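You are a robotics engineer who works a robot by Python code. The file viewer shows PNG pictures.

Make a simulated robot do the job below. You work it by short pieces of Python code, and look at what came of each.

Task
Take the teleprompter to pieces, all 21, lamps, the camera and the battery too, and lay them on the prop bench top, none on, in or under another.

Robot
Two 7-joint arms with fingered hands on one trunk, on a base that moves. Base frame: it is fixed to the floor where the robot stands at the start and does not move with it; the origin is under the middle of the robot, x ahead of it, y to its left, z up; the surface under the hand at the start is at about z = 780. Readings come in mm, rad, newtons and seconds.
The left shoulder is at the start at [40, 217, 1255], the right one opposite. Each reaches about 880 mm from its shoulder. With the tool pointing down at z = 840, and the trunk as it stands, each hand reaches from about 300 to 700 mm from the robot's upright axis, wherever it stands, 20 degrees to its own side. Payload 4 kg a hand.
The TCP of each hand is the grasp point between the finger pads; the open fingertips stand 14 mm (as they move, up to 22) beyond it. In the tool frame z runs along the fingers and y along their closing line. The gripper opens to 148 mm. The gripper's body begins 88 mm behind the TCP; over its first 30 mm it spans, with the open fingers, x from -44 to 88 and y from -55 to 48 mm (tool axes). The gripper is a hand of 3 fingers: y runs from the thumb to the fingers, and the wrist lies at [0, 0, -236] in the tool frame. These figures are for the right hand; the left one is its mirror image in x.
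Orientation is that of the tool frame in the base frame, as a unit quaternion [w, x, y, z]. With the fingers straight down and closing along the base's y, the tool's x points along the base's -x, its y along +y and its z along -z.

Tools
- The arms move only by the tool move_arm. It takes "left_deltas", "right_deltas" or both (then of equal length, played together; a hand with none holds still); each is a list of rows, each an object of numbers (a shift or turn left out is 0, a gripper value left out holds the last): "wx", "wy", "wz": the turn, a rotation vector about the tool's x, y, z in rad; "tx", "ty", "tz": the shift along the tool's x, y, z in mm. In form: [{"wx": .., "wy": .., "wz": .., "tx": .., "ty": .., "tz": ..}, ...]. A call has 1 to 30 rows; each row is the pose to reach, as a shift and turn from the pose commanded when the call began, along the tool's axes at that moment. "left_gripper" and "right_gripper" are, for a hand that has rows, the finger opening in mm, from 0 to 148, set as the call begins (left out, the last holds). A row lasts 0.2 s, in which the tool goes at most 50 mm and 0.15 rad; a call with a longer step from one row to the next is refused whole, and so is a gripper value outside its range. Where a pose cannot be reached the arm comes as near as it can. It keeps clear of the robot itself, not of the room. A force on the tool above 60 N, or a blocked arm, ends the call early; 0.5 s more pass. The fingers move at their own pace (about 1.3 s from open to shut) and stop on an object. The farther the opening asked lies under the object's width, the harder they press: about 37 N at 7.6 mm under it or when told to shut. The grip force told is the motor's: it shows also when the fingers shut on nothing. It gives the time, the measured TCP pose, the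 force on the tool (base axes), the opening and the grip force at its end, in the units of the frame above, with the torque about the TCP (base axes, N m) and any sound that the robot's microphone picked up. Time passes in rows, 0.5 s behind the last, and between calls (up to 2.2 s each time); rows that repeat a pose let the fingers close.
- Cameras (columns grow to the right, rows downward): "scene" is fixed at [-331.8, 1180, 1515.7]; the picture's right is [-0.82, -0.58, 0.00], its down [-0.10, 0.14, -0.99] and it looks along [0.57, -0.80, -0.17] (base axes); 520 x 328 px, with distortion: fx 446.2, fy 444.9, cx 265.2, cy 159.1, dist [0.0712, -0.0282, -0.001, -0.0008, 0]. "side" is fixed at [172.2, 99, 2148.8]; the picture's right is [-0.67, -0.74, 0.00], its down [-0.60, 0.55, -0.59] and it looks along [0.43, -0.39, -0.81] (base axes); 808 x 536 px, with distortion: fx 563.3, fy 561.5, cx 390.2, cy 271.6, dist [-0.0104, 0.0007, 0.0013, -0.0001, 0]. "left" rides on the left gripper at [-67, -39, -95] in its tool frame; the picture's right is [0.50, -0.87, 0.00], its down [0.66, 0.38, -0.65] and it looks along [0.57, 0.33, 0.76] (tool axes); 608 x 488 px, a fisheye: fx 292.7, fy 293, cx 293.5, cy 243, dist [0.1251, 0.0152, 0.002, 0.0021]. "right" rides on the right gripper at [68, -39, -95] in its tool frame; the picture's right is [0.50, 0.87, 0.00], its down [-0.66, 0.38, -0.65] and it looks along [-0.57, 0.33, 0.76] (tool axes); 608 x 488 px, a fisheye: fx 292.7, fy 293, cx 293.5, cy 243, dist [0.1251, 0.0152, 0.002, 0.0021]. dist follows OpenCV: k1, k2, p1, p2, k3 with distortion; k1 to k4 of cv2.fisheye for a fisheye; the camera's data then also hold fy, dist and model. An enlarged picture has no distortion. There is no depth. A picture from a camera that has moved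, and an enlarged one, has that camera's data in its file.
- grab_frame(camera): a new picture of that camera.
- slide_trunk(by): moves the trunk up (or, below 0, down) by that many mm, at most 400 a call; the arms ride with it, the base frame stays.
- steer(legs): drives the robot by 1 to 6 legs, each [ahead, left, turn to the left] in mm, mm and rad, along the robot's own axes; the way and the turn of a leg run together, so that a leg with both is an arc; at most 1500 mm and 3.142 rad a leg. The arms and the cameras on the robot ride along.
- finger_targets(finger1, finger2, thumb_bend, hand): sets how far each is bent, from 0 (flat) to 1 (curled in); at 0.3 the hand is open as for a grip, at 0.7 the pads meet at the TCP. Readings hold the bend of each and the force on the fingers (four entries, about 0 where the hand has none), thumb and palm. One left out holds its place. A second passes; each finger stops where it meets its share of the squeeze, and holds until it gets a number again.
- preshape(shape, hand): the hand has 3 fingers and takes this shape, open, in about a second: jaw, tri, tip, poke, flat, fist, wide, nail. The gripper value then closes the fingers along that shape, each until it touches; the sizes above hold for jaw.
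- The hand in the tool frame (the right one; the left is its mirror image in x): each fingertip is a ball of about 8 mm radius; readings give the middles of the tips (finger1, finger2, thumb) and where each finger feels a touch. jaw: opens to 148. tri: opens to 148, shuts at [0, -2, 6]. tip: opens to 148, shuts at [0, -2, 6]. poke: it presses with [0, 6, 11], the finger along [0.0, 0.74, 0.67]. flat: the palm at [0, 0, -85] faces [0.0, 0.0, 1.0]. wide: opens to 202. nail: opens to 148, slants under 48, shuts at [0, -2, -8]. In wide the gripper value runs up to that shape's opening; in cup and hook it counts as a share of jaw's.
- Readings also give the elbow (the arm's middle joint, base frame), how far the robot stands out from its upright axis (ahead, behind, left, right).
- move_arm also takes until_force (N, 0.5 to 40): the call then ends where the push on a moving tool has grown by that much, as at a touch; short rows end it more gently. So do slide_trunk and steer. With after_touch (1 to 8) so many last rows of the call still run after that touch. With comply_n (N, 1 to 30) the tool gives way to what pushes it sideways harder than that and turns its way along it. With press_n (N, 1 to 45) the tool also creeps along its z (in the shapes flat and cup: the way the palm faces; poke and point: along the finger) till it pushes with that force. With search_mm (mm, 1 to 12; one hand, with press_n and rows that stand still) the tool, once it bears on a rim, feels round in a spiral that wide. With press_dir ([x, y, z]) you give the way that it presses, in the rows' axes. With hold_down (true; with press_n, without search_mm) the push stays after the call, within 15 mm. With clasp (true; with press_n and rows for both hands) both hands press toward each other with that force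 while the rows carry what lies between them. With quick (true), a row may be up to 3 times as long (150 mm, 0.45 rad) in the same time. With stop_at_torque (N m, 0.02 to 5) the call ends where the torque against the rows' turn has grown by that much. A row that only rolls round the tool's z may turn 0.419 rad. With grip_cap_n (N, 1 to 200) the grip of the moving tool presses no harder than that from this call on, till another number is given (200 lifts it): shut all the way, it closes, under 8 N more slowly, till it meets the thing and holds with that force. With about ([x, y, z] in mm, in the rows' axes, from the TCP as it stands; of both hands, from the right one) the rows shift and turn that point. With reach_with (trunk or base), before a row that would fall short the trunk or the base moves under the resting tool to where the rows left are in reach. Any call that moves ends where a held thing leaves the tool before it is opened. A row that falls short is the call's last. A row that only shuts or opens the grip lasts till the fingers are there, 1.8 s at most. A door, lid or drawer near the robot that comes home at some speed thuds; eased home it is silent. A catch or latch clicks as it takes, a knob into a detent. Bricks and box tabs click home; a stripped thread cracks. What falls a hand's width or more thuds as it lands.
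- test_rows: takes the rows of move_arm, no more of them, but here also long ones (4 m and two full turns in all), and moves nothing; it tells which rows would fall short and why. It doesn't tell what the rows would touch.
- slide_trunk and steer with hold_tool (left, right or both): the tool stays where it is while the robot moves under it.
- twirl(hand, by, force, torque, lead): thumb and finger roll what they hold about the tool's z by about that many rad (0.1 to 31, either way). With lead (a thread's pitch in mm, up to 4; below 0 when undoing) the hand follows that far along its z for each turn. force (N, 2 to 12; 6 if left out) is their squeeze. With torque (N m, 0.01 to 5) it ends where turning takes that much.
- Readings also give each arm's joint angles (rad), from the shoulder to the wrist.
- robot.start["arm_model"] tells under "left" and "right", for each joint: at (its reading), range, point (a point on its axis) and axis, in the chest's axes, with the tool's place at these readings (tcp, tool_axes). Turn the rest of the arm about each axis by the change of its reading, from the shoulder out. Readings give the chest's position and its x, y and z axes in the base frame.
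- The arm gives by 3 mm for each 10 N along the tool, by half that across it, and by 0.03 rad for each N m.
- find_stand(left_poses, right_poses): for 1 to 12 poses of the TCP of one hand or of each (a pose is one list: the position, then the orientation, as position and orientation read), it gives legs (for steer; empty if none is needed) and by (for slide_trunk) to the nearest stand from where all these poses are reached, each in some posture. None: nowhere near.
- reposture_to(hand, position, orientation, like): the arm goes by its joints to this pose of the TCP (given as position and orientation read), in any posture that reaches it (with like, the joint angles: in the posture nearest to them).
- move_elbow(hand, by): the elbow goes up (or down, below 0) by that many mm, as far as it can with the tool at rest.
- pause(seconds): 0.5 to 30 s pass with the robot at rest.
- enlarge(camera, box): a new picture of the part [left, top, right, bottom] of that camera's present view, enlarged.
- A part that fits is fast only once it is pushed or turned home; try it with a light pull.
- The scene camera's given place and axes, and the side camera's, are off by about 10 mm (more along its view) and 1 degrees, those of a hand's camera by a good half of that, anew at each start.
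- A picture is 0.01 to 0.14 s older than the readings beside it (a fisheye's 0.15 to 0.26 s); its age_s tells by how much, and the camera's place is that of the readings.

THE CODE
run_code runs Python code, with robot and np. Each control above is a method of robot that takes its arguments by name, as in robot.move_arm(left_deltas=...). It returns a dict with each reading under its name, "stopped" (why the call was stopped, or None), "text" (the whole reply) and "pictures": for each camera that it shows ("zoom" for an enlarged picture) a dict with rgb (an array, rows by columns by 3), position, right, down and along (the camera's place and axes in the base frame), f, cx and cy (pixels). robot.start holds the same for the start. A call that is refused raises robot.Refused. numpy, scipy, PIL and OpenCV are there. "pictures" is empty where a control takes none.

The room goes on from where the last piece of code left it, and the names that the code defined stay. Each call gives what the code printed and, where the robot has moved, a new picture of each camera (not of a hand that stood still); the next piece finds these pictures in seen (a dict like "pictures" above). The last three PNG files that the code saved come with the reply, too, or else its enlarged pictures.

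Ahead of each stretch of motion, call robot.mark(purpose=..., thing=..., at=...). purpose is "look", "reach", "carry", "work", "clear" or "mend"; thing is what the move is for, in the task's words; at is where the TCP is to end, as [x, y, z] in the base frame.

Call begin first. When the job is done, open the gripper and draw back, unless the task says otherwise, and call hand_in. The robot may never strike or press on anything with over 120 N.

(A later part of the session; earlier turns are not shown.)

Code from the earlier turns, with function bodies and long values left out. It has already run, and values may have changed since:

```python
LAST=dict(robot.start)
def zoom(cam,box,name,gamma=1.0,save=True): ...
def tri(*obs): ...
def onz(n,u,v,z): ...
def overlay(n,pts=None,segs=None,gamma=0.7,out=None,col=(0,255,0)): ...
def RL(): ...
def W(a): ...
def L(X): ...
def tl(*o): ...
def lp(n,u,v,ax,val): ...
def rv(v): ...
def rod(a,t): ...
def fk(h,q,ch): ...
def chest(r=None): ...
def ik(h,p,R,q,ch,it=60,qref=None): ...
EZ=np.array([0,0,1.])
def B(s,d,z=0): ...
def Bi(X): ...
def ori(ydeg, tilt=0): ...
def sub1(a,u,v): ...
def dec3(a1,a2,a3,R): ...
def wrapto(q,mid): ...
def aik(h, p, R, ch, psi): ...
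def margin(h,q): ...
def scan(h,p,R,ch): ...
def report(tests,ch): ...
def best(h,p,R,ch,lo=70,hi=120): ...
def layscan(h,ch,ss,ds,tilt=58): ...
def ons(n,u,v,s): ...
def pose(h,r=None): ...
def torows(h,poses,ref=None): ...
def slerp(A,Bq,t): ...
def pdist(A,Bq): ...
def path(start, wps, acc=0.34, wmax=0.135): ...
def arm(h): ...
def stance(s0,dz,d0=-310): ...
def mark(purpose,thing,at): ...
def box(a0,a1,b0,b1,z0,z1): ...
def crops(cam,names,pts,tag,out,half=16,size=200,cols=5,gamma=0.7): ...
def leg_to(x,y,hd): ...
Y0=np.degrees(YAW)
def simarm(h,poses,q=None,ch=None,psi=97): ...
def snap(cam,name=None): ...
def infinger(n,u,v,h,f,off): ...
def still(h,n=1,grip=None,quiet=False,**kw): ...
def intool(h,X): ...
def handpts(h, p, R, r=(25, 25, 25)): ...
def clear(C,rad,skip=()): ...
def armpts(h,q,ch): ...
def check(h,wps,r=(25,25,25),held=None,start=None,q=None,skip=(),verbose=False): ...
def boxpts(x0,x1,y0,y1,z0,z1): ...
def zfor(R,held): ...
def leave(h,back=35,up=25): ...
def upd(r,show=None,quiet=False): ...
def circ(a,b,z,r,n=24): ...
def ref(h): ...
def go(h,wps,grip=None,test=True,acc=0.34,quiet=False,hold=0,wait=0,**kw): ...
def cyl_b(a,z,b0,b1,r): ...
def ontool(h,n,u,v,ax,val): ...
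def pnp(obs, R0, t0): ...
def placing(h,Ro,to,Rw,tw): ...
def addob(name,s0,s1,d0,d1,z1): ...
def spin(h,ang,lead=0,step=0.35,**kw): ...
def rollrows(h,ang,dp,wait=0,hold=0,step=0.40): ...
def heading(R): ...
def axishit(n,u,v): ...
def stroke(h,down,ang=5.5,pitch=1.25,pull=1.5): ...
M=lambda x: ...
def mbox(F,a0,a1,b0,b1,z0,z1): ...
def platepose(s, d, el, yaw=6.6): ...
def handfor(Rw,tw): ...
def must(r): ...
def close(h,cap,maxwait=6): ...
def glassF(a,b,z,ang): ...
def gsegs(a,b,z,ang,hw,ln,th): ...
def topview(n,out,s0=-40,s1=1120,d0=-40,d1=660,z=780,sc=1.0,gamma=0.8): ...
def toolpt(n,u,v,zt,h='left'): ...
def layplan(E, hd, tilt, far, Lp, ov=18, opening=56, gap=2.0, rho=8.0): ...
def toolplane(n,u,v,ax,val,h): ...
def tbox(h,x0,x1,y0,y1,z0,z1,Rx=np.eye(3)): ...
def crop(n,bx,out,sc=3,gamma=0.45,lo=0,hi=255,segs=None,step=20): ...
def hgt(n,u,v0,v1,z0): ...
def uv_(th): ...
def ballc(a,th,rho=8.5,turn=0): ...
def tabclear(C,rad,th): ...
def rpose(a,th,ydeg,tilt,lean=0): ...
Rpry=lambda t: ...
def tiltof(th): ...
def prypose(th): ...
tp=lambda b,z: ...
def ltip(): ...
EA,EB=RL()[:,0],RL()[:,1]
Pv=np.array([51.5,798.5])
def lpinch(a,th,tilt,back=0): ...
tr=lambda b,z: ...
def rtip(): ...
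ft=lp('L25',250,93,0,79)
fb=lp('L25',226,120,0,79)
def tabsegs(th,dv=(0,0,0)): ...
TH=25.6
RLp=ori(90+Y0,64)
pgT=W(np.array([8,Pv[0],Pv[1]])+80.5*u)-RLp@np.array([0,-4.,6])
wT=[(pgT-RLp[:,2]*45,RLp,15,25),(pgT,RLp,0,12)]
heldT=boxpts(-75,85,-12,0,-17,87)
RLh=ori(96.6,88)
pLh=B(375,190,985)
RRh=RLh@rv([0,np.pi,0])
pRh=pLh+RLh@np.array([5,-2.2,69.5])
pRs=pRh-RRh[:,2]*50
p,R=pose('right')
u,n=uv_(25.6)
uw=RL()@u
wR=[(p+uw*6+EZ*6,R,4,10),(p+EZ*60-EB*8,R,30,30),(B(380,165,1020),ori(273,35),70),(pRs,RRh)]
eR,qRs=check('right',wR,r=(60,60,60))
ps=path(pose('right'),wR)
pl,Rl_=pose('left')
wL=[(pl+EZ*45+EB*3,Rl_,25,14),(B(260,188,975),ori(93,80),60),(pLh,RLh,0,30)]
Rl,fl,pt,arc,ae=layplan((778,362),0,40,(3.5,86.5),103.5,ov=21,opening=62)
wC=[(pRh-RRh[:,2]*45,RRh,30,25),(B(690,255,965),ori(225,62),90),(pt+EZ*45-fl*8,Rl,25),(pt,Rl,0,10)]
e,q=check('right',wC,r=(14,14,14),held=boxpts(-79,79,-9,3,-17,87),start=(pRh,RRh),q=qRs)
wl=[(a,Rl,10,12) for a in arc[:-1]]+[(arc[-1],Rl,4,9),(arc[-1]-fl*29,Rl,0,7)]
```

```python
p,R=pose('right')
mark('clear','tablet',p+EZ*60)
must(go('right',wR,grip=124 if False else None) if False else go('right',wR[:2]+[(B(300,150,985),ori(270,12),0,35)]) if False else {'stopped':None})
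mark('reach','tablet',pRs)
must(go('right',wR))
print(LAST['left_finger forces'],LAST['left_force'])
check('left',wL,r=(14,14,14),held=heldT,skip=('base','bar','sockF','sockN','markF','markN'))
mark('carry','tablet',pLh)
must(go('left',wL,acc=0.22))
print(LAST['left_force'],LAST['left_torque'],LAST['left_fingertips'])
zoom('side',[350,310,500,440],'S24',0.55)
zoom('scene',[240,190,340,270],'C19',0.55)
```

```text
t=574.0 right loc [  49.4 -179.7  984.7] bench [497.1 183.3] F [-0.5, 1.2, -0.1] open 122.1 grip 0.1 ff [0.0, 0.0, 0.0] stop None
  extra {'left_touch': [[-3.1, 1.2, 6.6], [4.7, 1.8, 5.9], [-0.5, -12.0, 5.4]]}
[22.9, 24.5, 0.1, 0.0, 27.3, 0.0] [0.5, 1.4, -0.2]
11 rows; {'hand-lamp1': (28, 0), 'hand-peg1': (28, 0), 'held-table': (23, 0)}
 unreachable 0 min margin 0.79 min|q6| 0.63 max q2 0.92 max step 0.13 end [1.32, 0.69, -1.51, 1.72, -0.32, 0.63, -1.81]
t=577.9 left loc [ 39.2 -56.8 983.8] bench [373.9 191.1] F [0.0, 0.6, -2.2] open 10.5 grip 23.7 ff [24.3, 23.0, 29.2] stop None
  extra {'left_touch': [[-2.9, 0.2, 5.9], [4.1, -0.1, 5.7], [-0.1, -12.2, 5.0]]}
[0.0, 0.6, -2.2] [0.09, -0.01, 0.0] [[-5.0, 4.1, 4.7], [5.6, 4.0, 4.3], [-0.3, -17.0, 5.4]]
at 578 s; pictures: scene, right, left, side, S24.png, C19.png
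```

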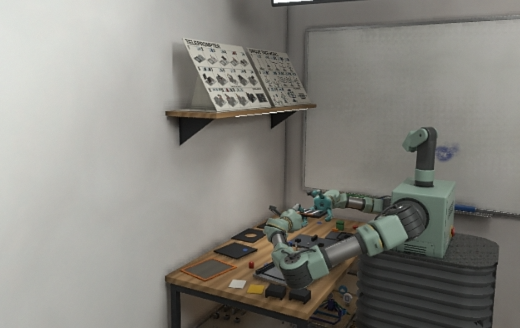

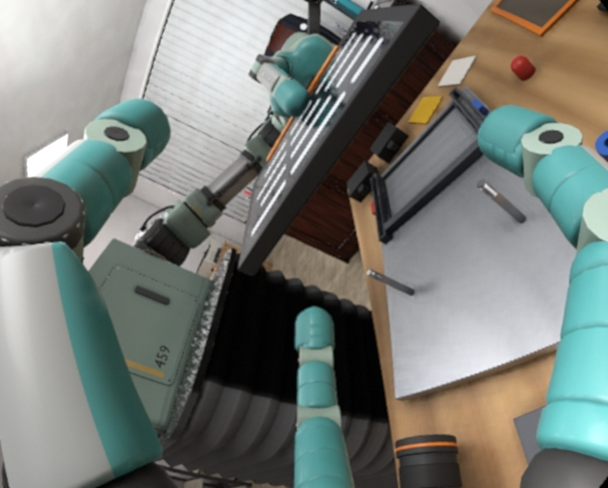

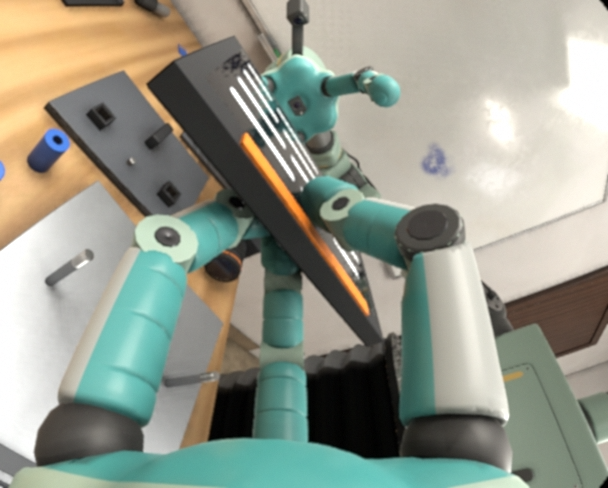

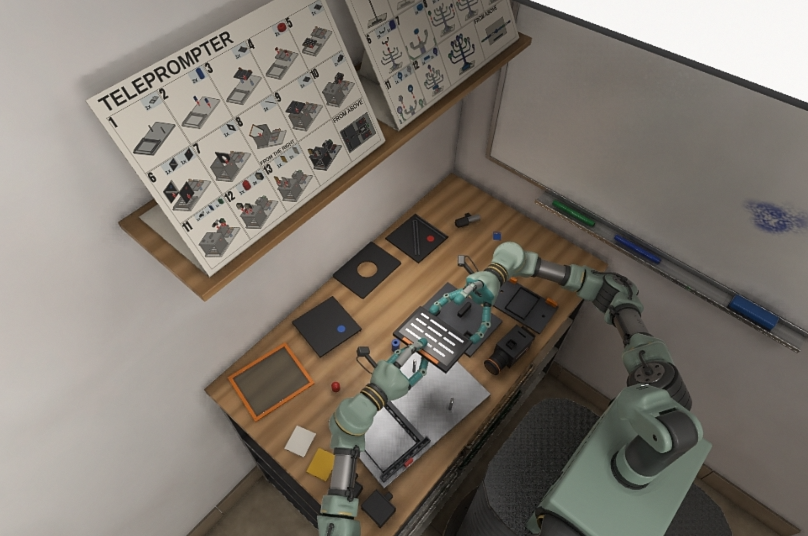

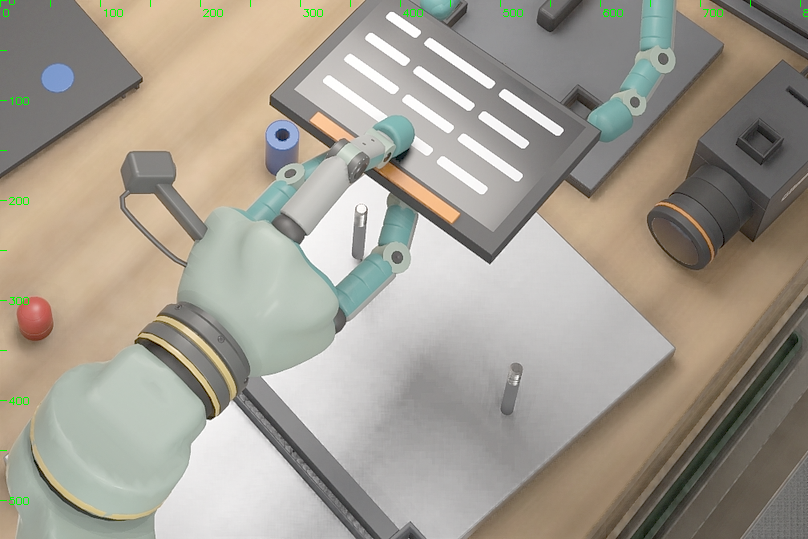

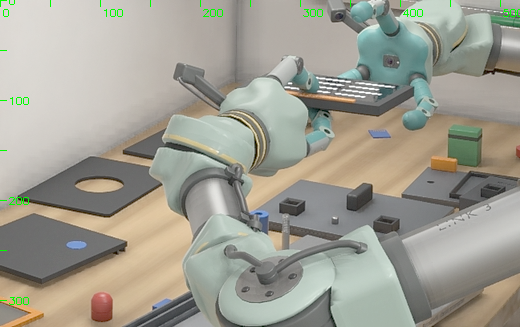

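```python
snap('right','R22'); snap('left','L26')
p,R=pose('right')
for o in [[('R22',420,4),('L26',236,37)],[('R22',240,268),('S24',600,127)],[('L26',175,62),('S24',271,96),('R22',358,22)]]:
    X,e=tri(*o); print((X-p)@R,e)
for uv in[(420,4),(439,21),(240,268),(254,275)]: print(uv,toolpt('R22',*uv,33,'right'))
overlay('R22',segs=tbox('right',-79,79,-8.3,1.7,33,136.5),gamma=0.6,out='o1')
zoom('side',[400,190,560,330],'S25',save=False); topview('S25','top',s0=640,s1=1000,d0=140,d1=500,sc=2)
```

```text
[82.7 -6.1 42.5] [1. 1.]
[-72.2  -9.6  35.8] [1.7 1.7]
[ 77.4  -7.8 142.6] [3.2 0.8 3.7]
(420, 4) [81.2 -9.2 33. ]
(439, 21) [81.  0. 33.]
(240, 268) [-67.  -10.2  33. ]
(254, 275) [-68.1  -0.8  33. ]
at 578 s; pictures: o1.png, top.png
```

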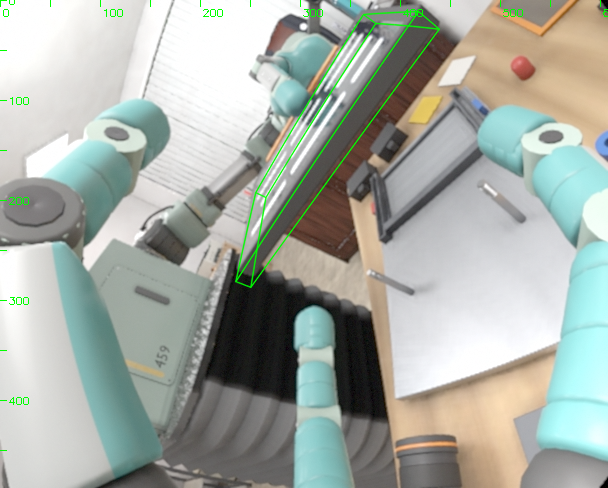

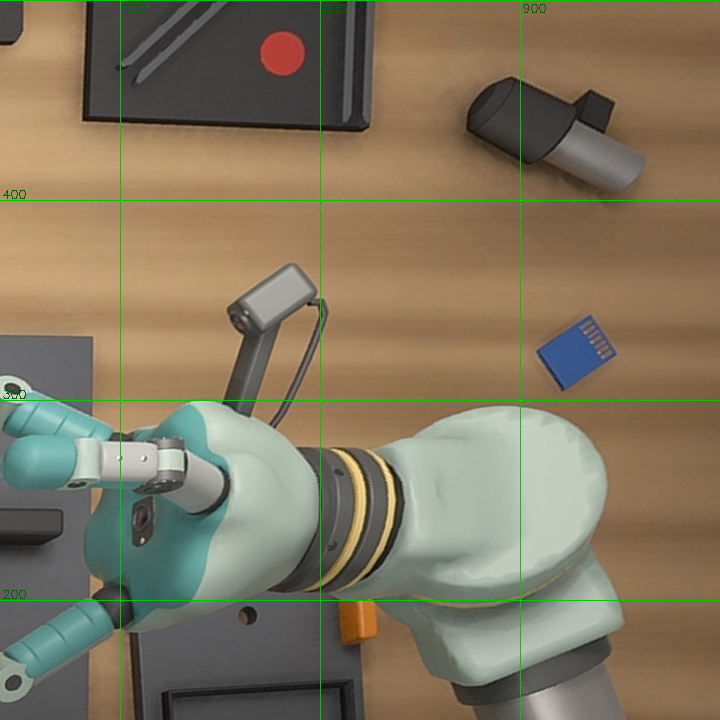

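```python
p,R=pose('right')
pRg=p+R@np.array([4,-0.2,55.5])
mark('reach','tablet',pRg)
must(go('right',[(pRg,RRh,0,12)],grip=46))
print(LAST['right_force'],LAST['left_force'])
must(close('right',24))
print(LAST['right_force'],LAST['right_torque'],LAST['left_force'],LAST['left_torque'],LAST['left_finger forces'])
```

```text
t=579.6 right loc [  43.7 -128.1  985.8] bench [445.1 185.2] F [0.2, 0.3, 1.1] open 48.5 grip 13.7 ff [0.1, 0.1, 0.0] stop None
  extra {'left_touch': [[-2.5, 0.0, 5.9], [4.1, -0.7, 6.4], [-0.2, -12.6, 5.5]]}
[0.2, 0.3, 1.1] [-0.3, -0.4, -2.1]
t=581.6 right loc [  43.9 -127.9  985.8] bench [445.  185.4] F [0.3, -0.02, -0.27] open 9.4 grip 24.2 ff [21.0, 20.3, 23.1] stop None
  extra {'left_touch': [[-2.4, 0.4, 6.0], [5.9, 0.1, 5.8], [0.3, -12.4, 5.2]], 'right_touch': [[2.6, 3.4, 4.8], [-4.1, 3.2, 3.8], [1.0, -10.1, 6.5]]}
  tips [[5.3, 6.1, 5.1], [-6.2, 6.1, 3.7], [0.0, -15.0, 5.5]]
[1.0, 1.2, -0.3] [0.06, -0.01, 0.04] [-0.8, -0.6, -2.7] [-0.04, -0.05, -0.06] [23.6, 21.8, 0.0, 0.1, 30.1, 0.0]
at 582 s; pictures: scene, right, side
```

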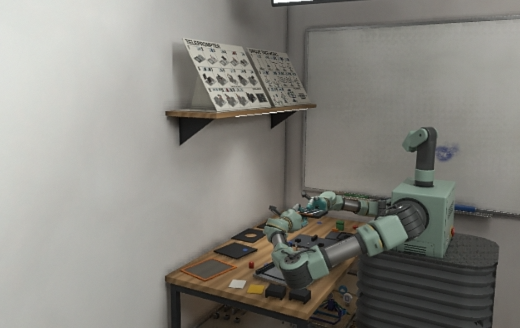

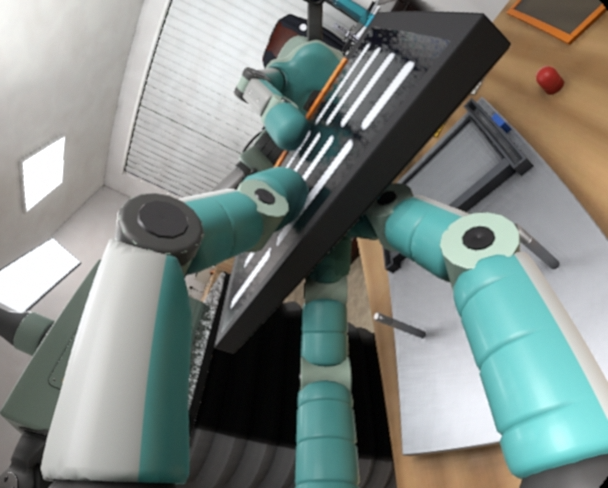

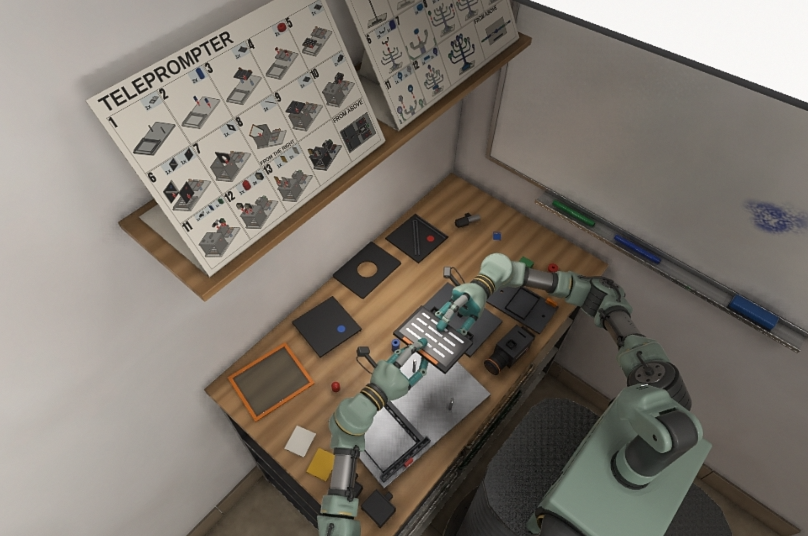

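```python
p,R=pose('left')
pLend=B(170,70,1060); RLend=ori(120,50)
wL=[(p-R[:,2]*60,R,25,25),(pLend,RLend)]
check('left',wL,r=(50,50,50))
mark('clear','tablet',pLend)
must(go('left',wL,grip=100,wait=2))
print(LAST['right_force'],LAST['right_torque'],LAST['right_finger forces'])
assert LAST['right_finger forces'][4]>15
addob('mic',872,962,400,460,815); addob('camplate',702,822,31,213,792); addob('tab1',810,830,178,212,803)
Rl,fl,pt,arc,ae=layplan((782,374),0,40,(3,86.5),103.5,ov=21,opening=62)
p,R=pose('right')
wC=[(p-R[:,2]*60,R,40,30),(B(690,255,965),ori(225,62),90),(pt+EZ*50-fl*8,Rl,25),(pt-EZ*0.5,Rl,0,10)]
e,q=check('right',wC,r=(14,14,14),held=boxpts(-79,79,-10,3,-17,87))
wl=[(a,Rl,10,12) for a in arc[:-1]]+[(arc[-1],Rl,4,9),(arc[-1]-fl*28,Rl,0,7)]
check('right',wl,r=(39,39,39),start=e,q=q)
```

```text
10 rows; {}
 unreachable 0 min margin 0.11 min|q6| 0.54 max q2 1.22 max step 0.47 end [2.72, 1.21, -2.45, 2.34, -1.11, 0.78, -0.55]
t=586.5 left loc [-111.1  125.7 1061.1] bench [171.5  68.8] F [0.2, -0.9, 0.4] open 99.7 grip 0.1 ff [0.1, 0.1, 0.0] stop None
  extra {'right_touch': [None, None, [0.1, -10.1, 5.5]]}
[-0.2, 0.2, 1.3] [-0.11, -0.01, -0.03] [0.0, 0.0, 0.0, 0.0, 23.1, 0.0]
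20 rows; {'held-roof': (25, 19), 'held-mic': (17, 19), 'held-table': (0, 19)}
 unreachable 0 min margin 0.49 min|q6| 0.64 max q2 1.36 max step 0.28 end [1.25, 1.13, -1.32, 1.61, -2.37, 1.08, 0.31]
9 rows; {'hand-battery': (8, 8), 'hand-camplate': (9, 8), 'hand-roof': (27, 4), 'hand-tab1': (9, 8), 'hand-table': (3, 5)}
 unreachable 0 min margin 0.36 min|q6| 1.04 max q2 1.21 max step 0.05 end [0.95, 1.21, -1.1, 1.78, -2.5, 1.07, 0.4]
at 587 s; pictures: scene, left, side
```

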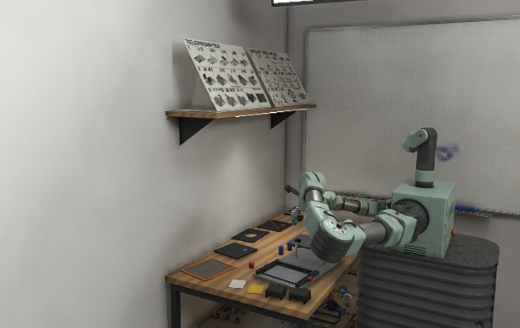

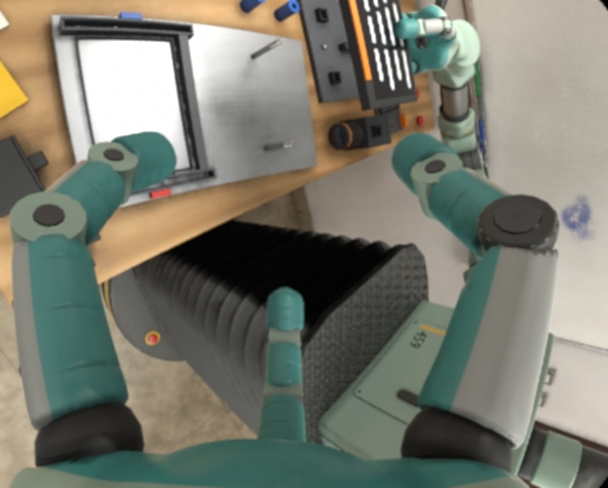

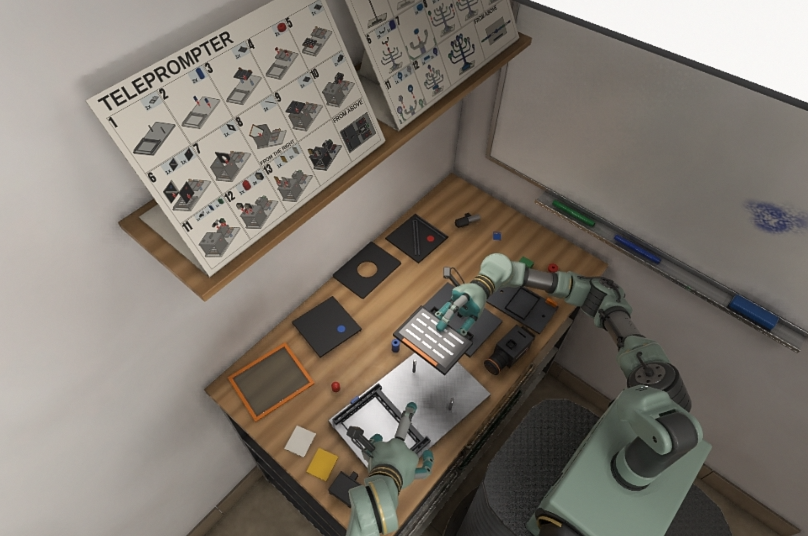

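```python
wC[-1]=(pt-EZ*1.0,Rl,0,9)
mark('carry','tablet',pt)
must(go('right',wC,acc=0.22))
print(LAST['right_force'],LAST['right_torque'],LAST['right_joint angles'],Bi(pose('right')[0]),Bi(pt),Bi(LAST['right_elbow']))
check('right',wl,r=(39,39,39))
snap('right','R23')
p,R=pose('right')
zoom('side',[420,220,540,320],'S26',save=False)
sg=tbox('right',-79,79,-9,1,-17,86.5,rv([-0.02,0,0]))
overlay('R23',segs=sg,gamma=0.6,out='o1'); overlay('S26',segs=sg,gamma=0.6,out='o2')
```

```text
t=591.3 right loc [ 226.2 -440.2  849.6] bench [780.4 320.4] F [0.1, 0.0, 0.3] open 9.5 grip 23.9 ff [0.0, 0.1, 22.5] stop None
  extra {'right_touch': [None, None, [0.7, -10.1, 4.5]]}
[0.1, 0.0, 0.3] [0.01, 0.0, 0.0] [1.159, 1.122, -1.18, 1.632, -2.424, 1.154, 0.262] [780.4 320.4 849.6] [782.  320.7 848.2] [ 880.2  -94.4 1028.1]
9 rows; {'hand-battery': (8, 8), 'hand-camplate': (9, 8), 'hand-roof': (27, 4), 'hand-tab1': (9, 8), 'hand-table': (3, 5)}
 unreachable 0 min margin 0.36 min|q6| 1.05 max q2 1.21 max step 0.05 end [0.96, 1.21, -1.11, 1.78, -2.5, 1.07, 0.4]
at 591 s; pictures: scene, right, side, o1.png, o2.png
```

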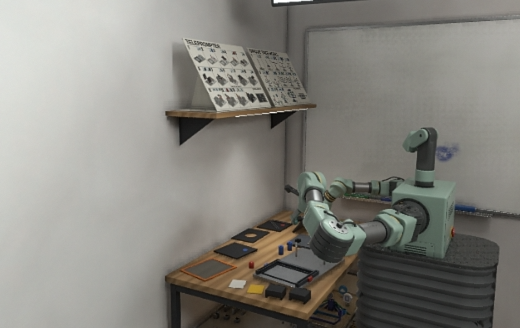

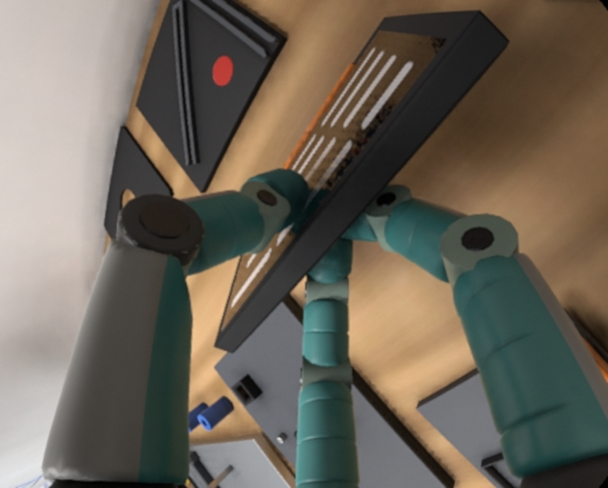

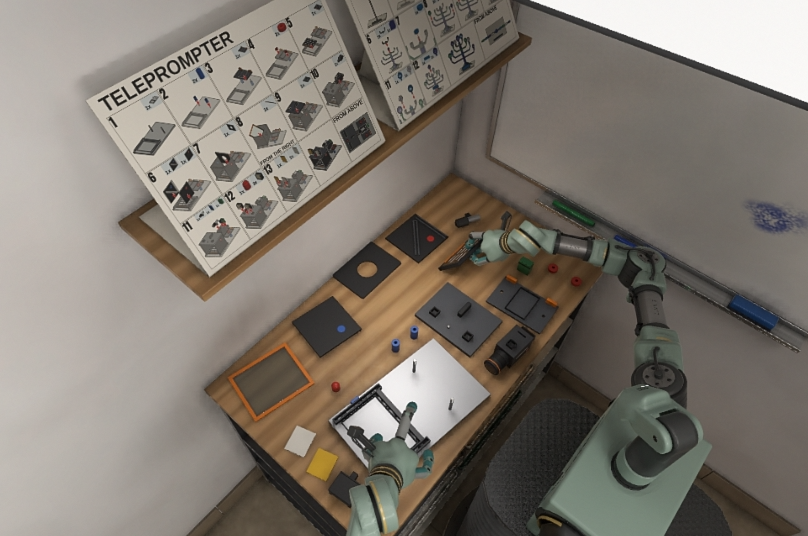

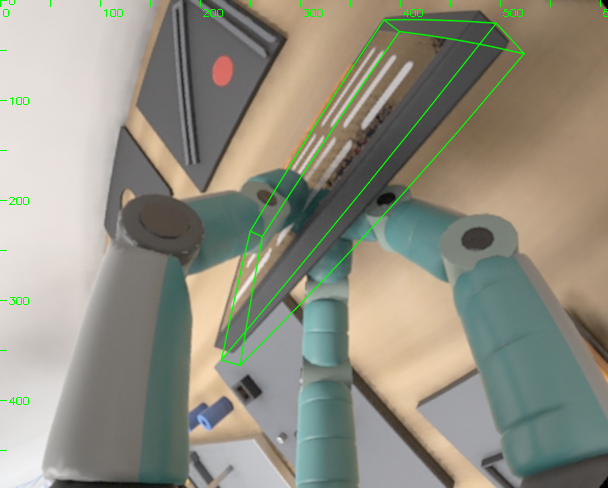

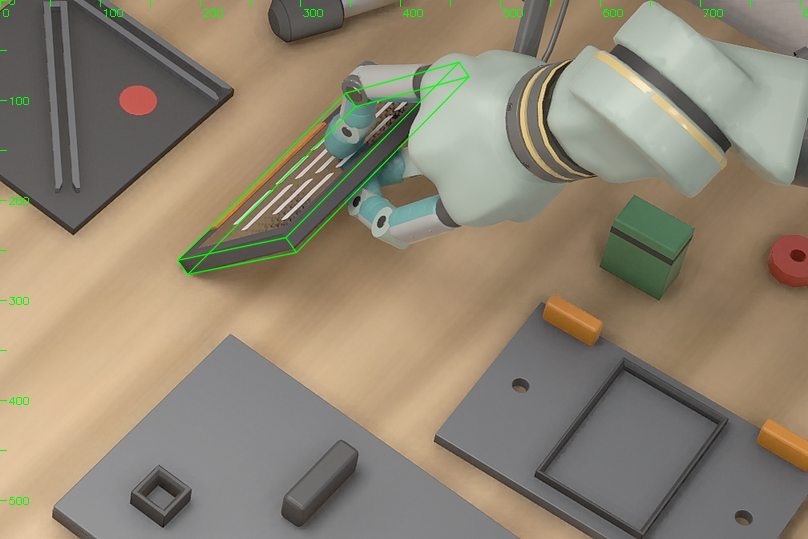

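```python
wl=[(a+fl*1.5,Rl,10,11) for a in arc[:-1]]+[(arc[-1]+fl*1.5,Rl,4,8),(arc[-1]-fl*23,Rl,0,6)]
mark('carry','tablet',arc[-1])
must(go('right',wl,grip=62,wait=1,acc=0.2))
print(LAST['right_force'],Bi(pose('right')[0]))
zoom('side',[420,220,540,320],'S27',0.6)
```

```text
t=595.4 right loc [ 181.5 -450.7  807.4] bench [784.4 274.7] F [0.2, 0.6, -0.1] open 61.9 grip 0.0 ff [0.1, 0.0, 0.0] stop None
[0.2, 0.6, -0.1] [784.4 274.7 807.4]
at 595 s; pictures: scene, right, side, S27.png
```

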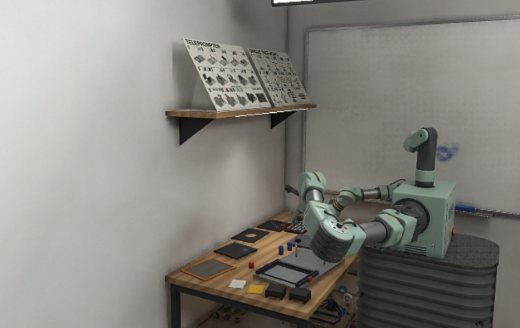

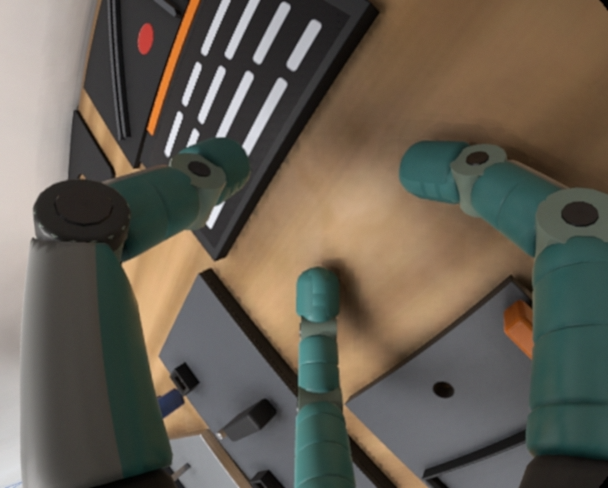

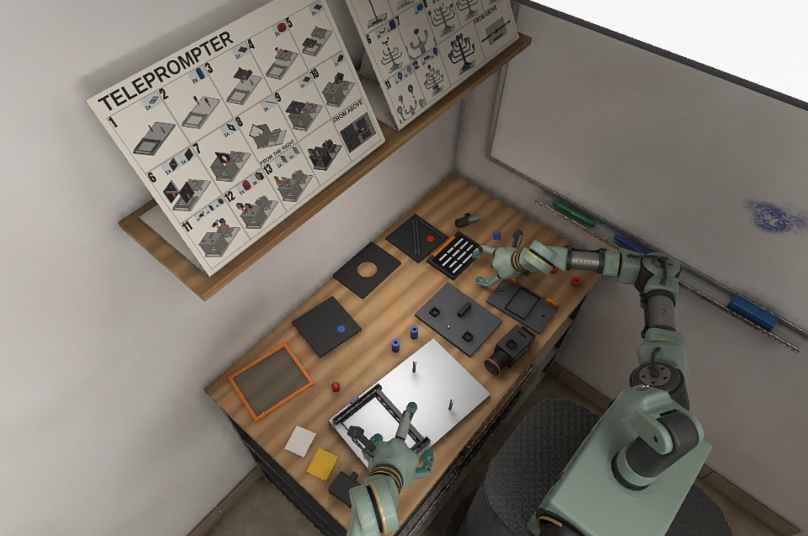

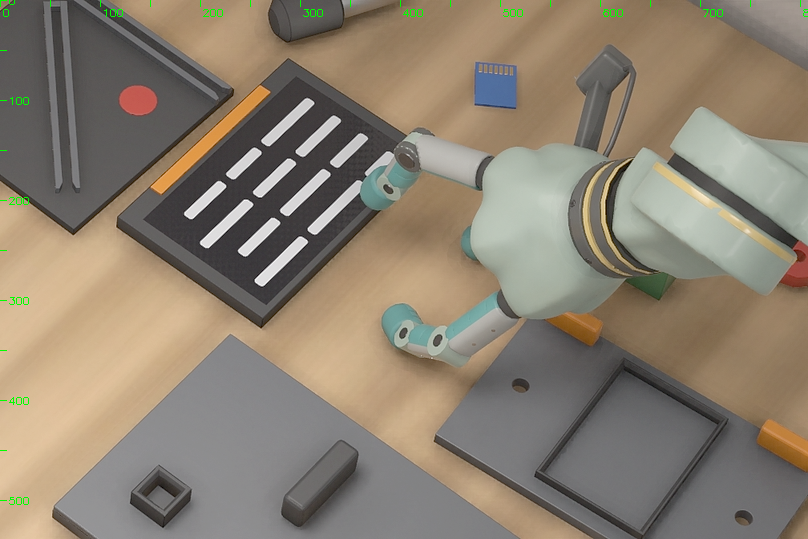

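```python
p,R=pose('right')
pE=B(700,170,1040); RE=ori(200,30)
wE=[(p+EZ*70-fl*5,R,40,30),(pE,RE)]
check('right',wE,r=(39,39,39))
mark('clear','tablet',pE)
must(go('right',wE))
zoom('side',[190,150,630,536],'S28',save=False); topview('S28','top')
zoom('scene',[160,200,380,320],'C20',0.7)
```

```text
10 rows; {'hand-battery': (8, 0), 'hand-camplate': (17, 0), 'hand-tab1': (17, 0), 'hand-table': (9, 0)}
 unreachable 0 min margin 0.37 min|q6| 1.08 max q2 1.3 max step 0.24 end [2.32, 1.24, -1.97, 2.04, -1.95, 1.55, 0.11]
t=597.9 right loc [  66.  -382.2 1040.1] bench [699.8 170.3] F [-1.1, -0.1, 0.3] open 61.7 grip 0.0 ff [0.1, 0.1, 0.0] stop None
at 598 s; pictures: scene, right, side, top.png, C20.png
```

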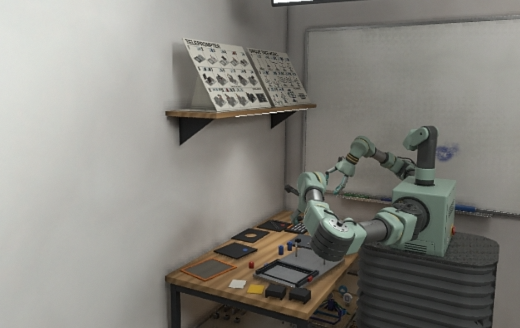

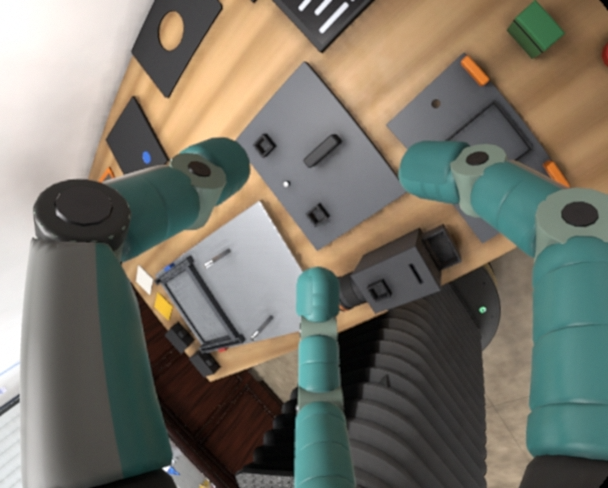

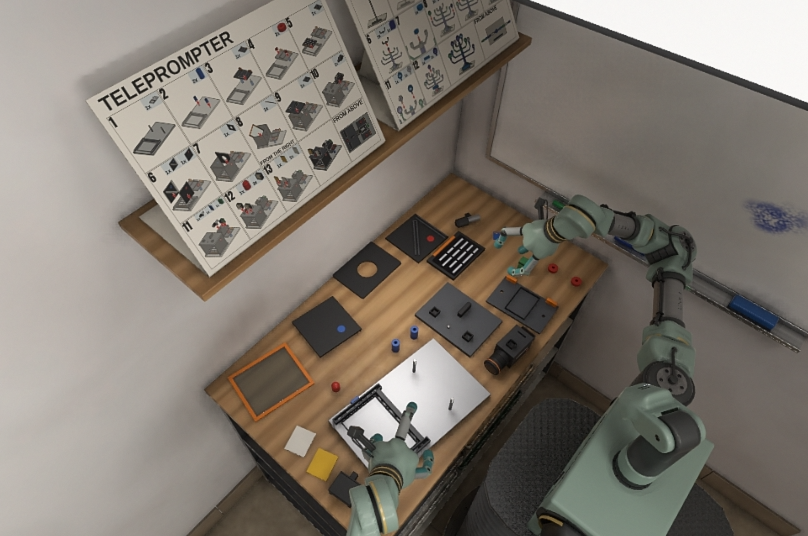

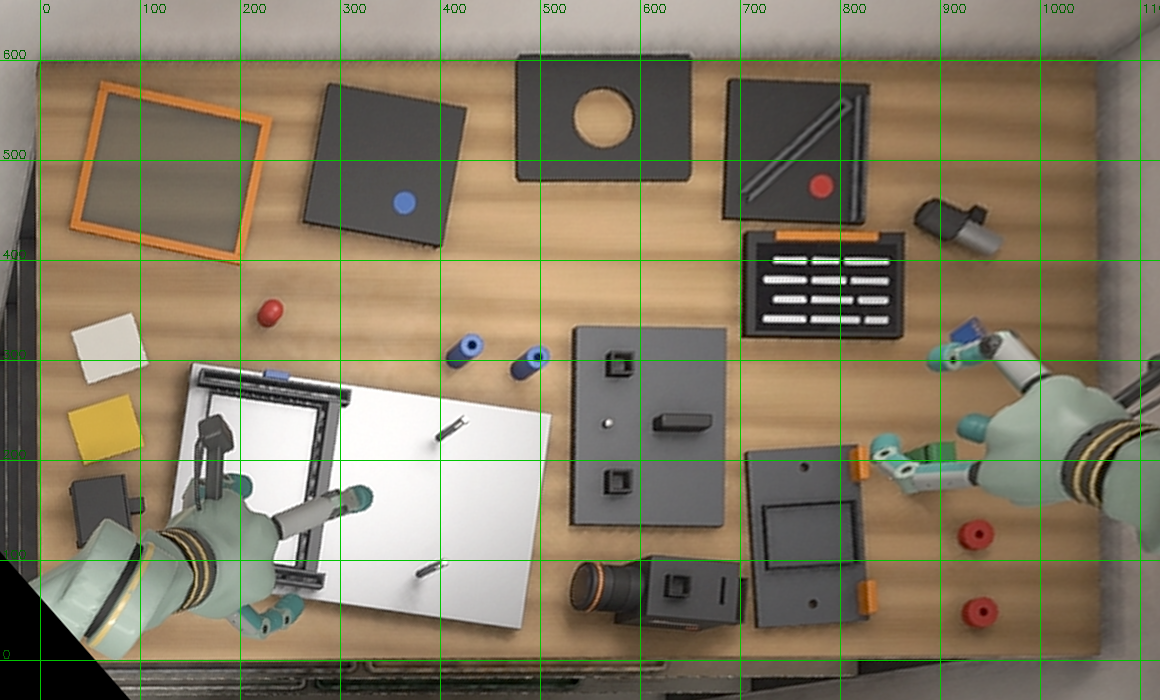

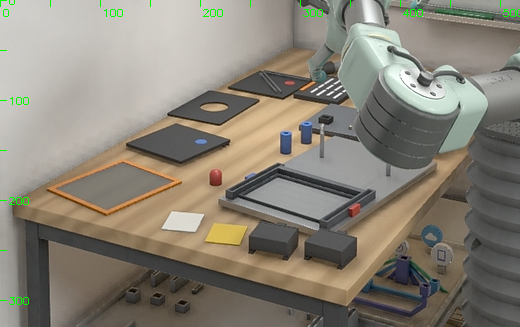

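```python
zoom('side',[315,225,425,310],'S29',0.7)
zoom('side',[470,280,560,380],'S30',0.6)
zoom('scene',[222,212,302,252],'C21',0.7)
print([Bi(onz('S29',u,v,785)).round(1).tolist() for u,v in[(0,0)]])
```

```text
[[560.0, 800.8, 785.0]]
at 598 s; pictures: S29.png, S30.png, C21.png
```

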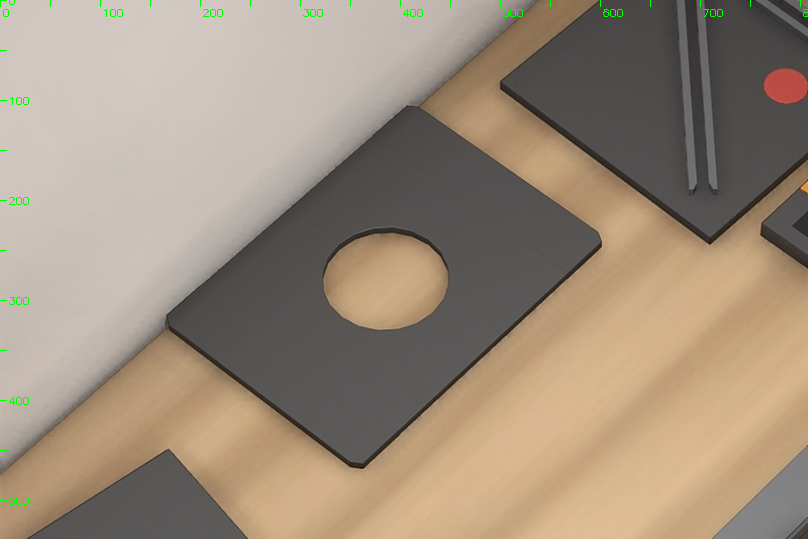

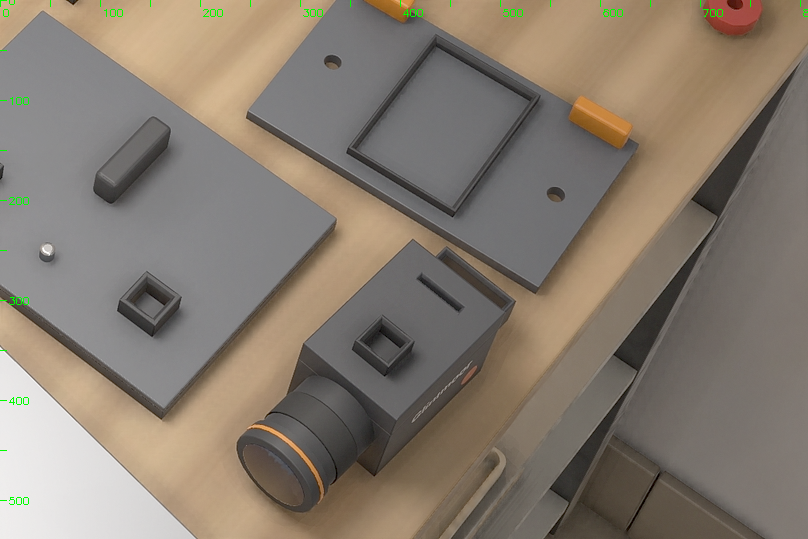

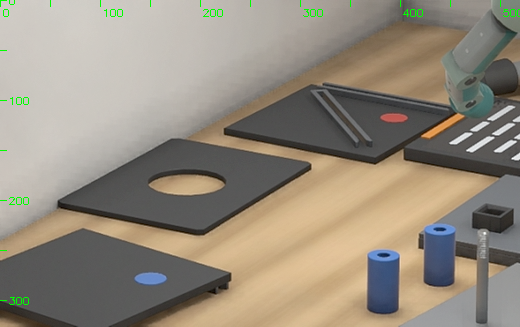

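Request:
hand_in()

```text
Handed in.
```

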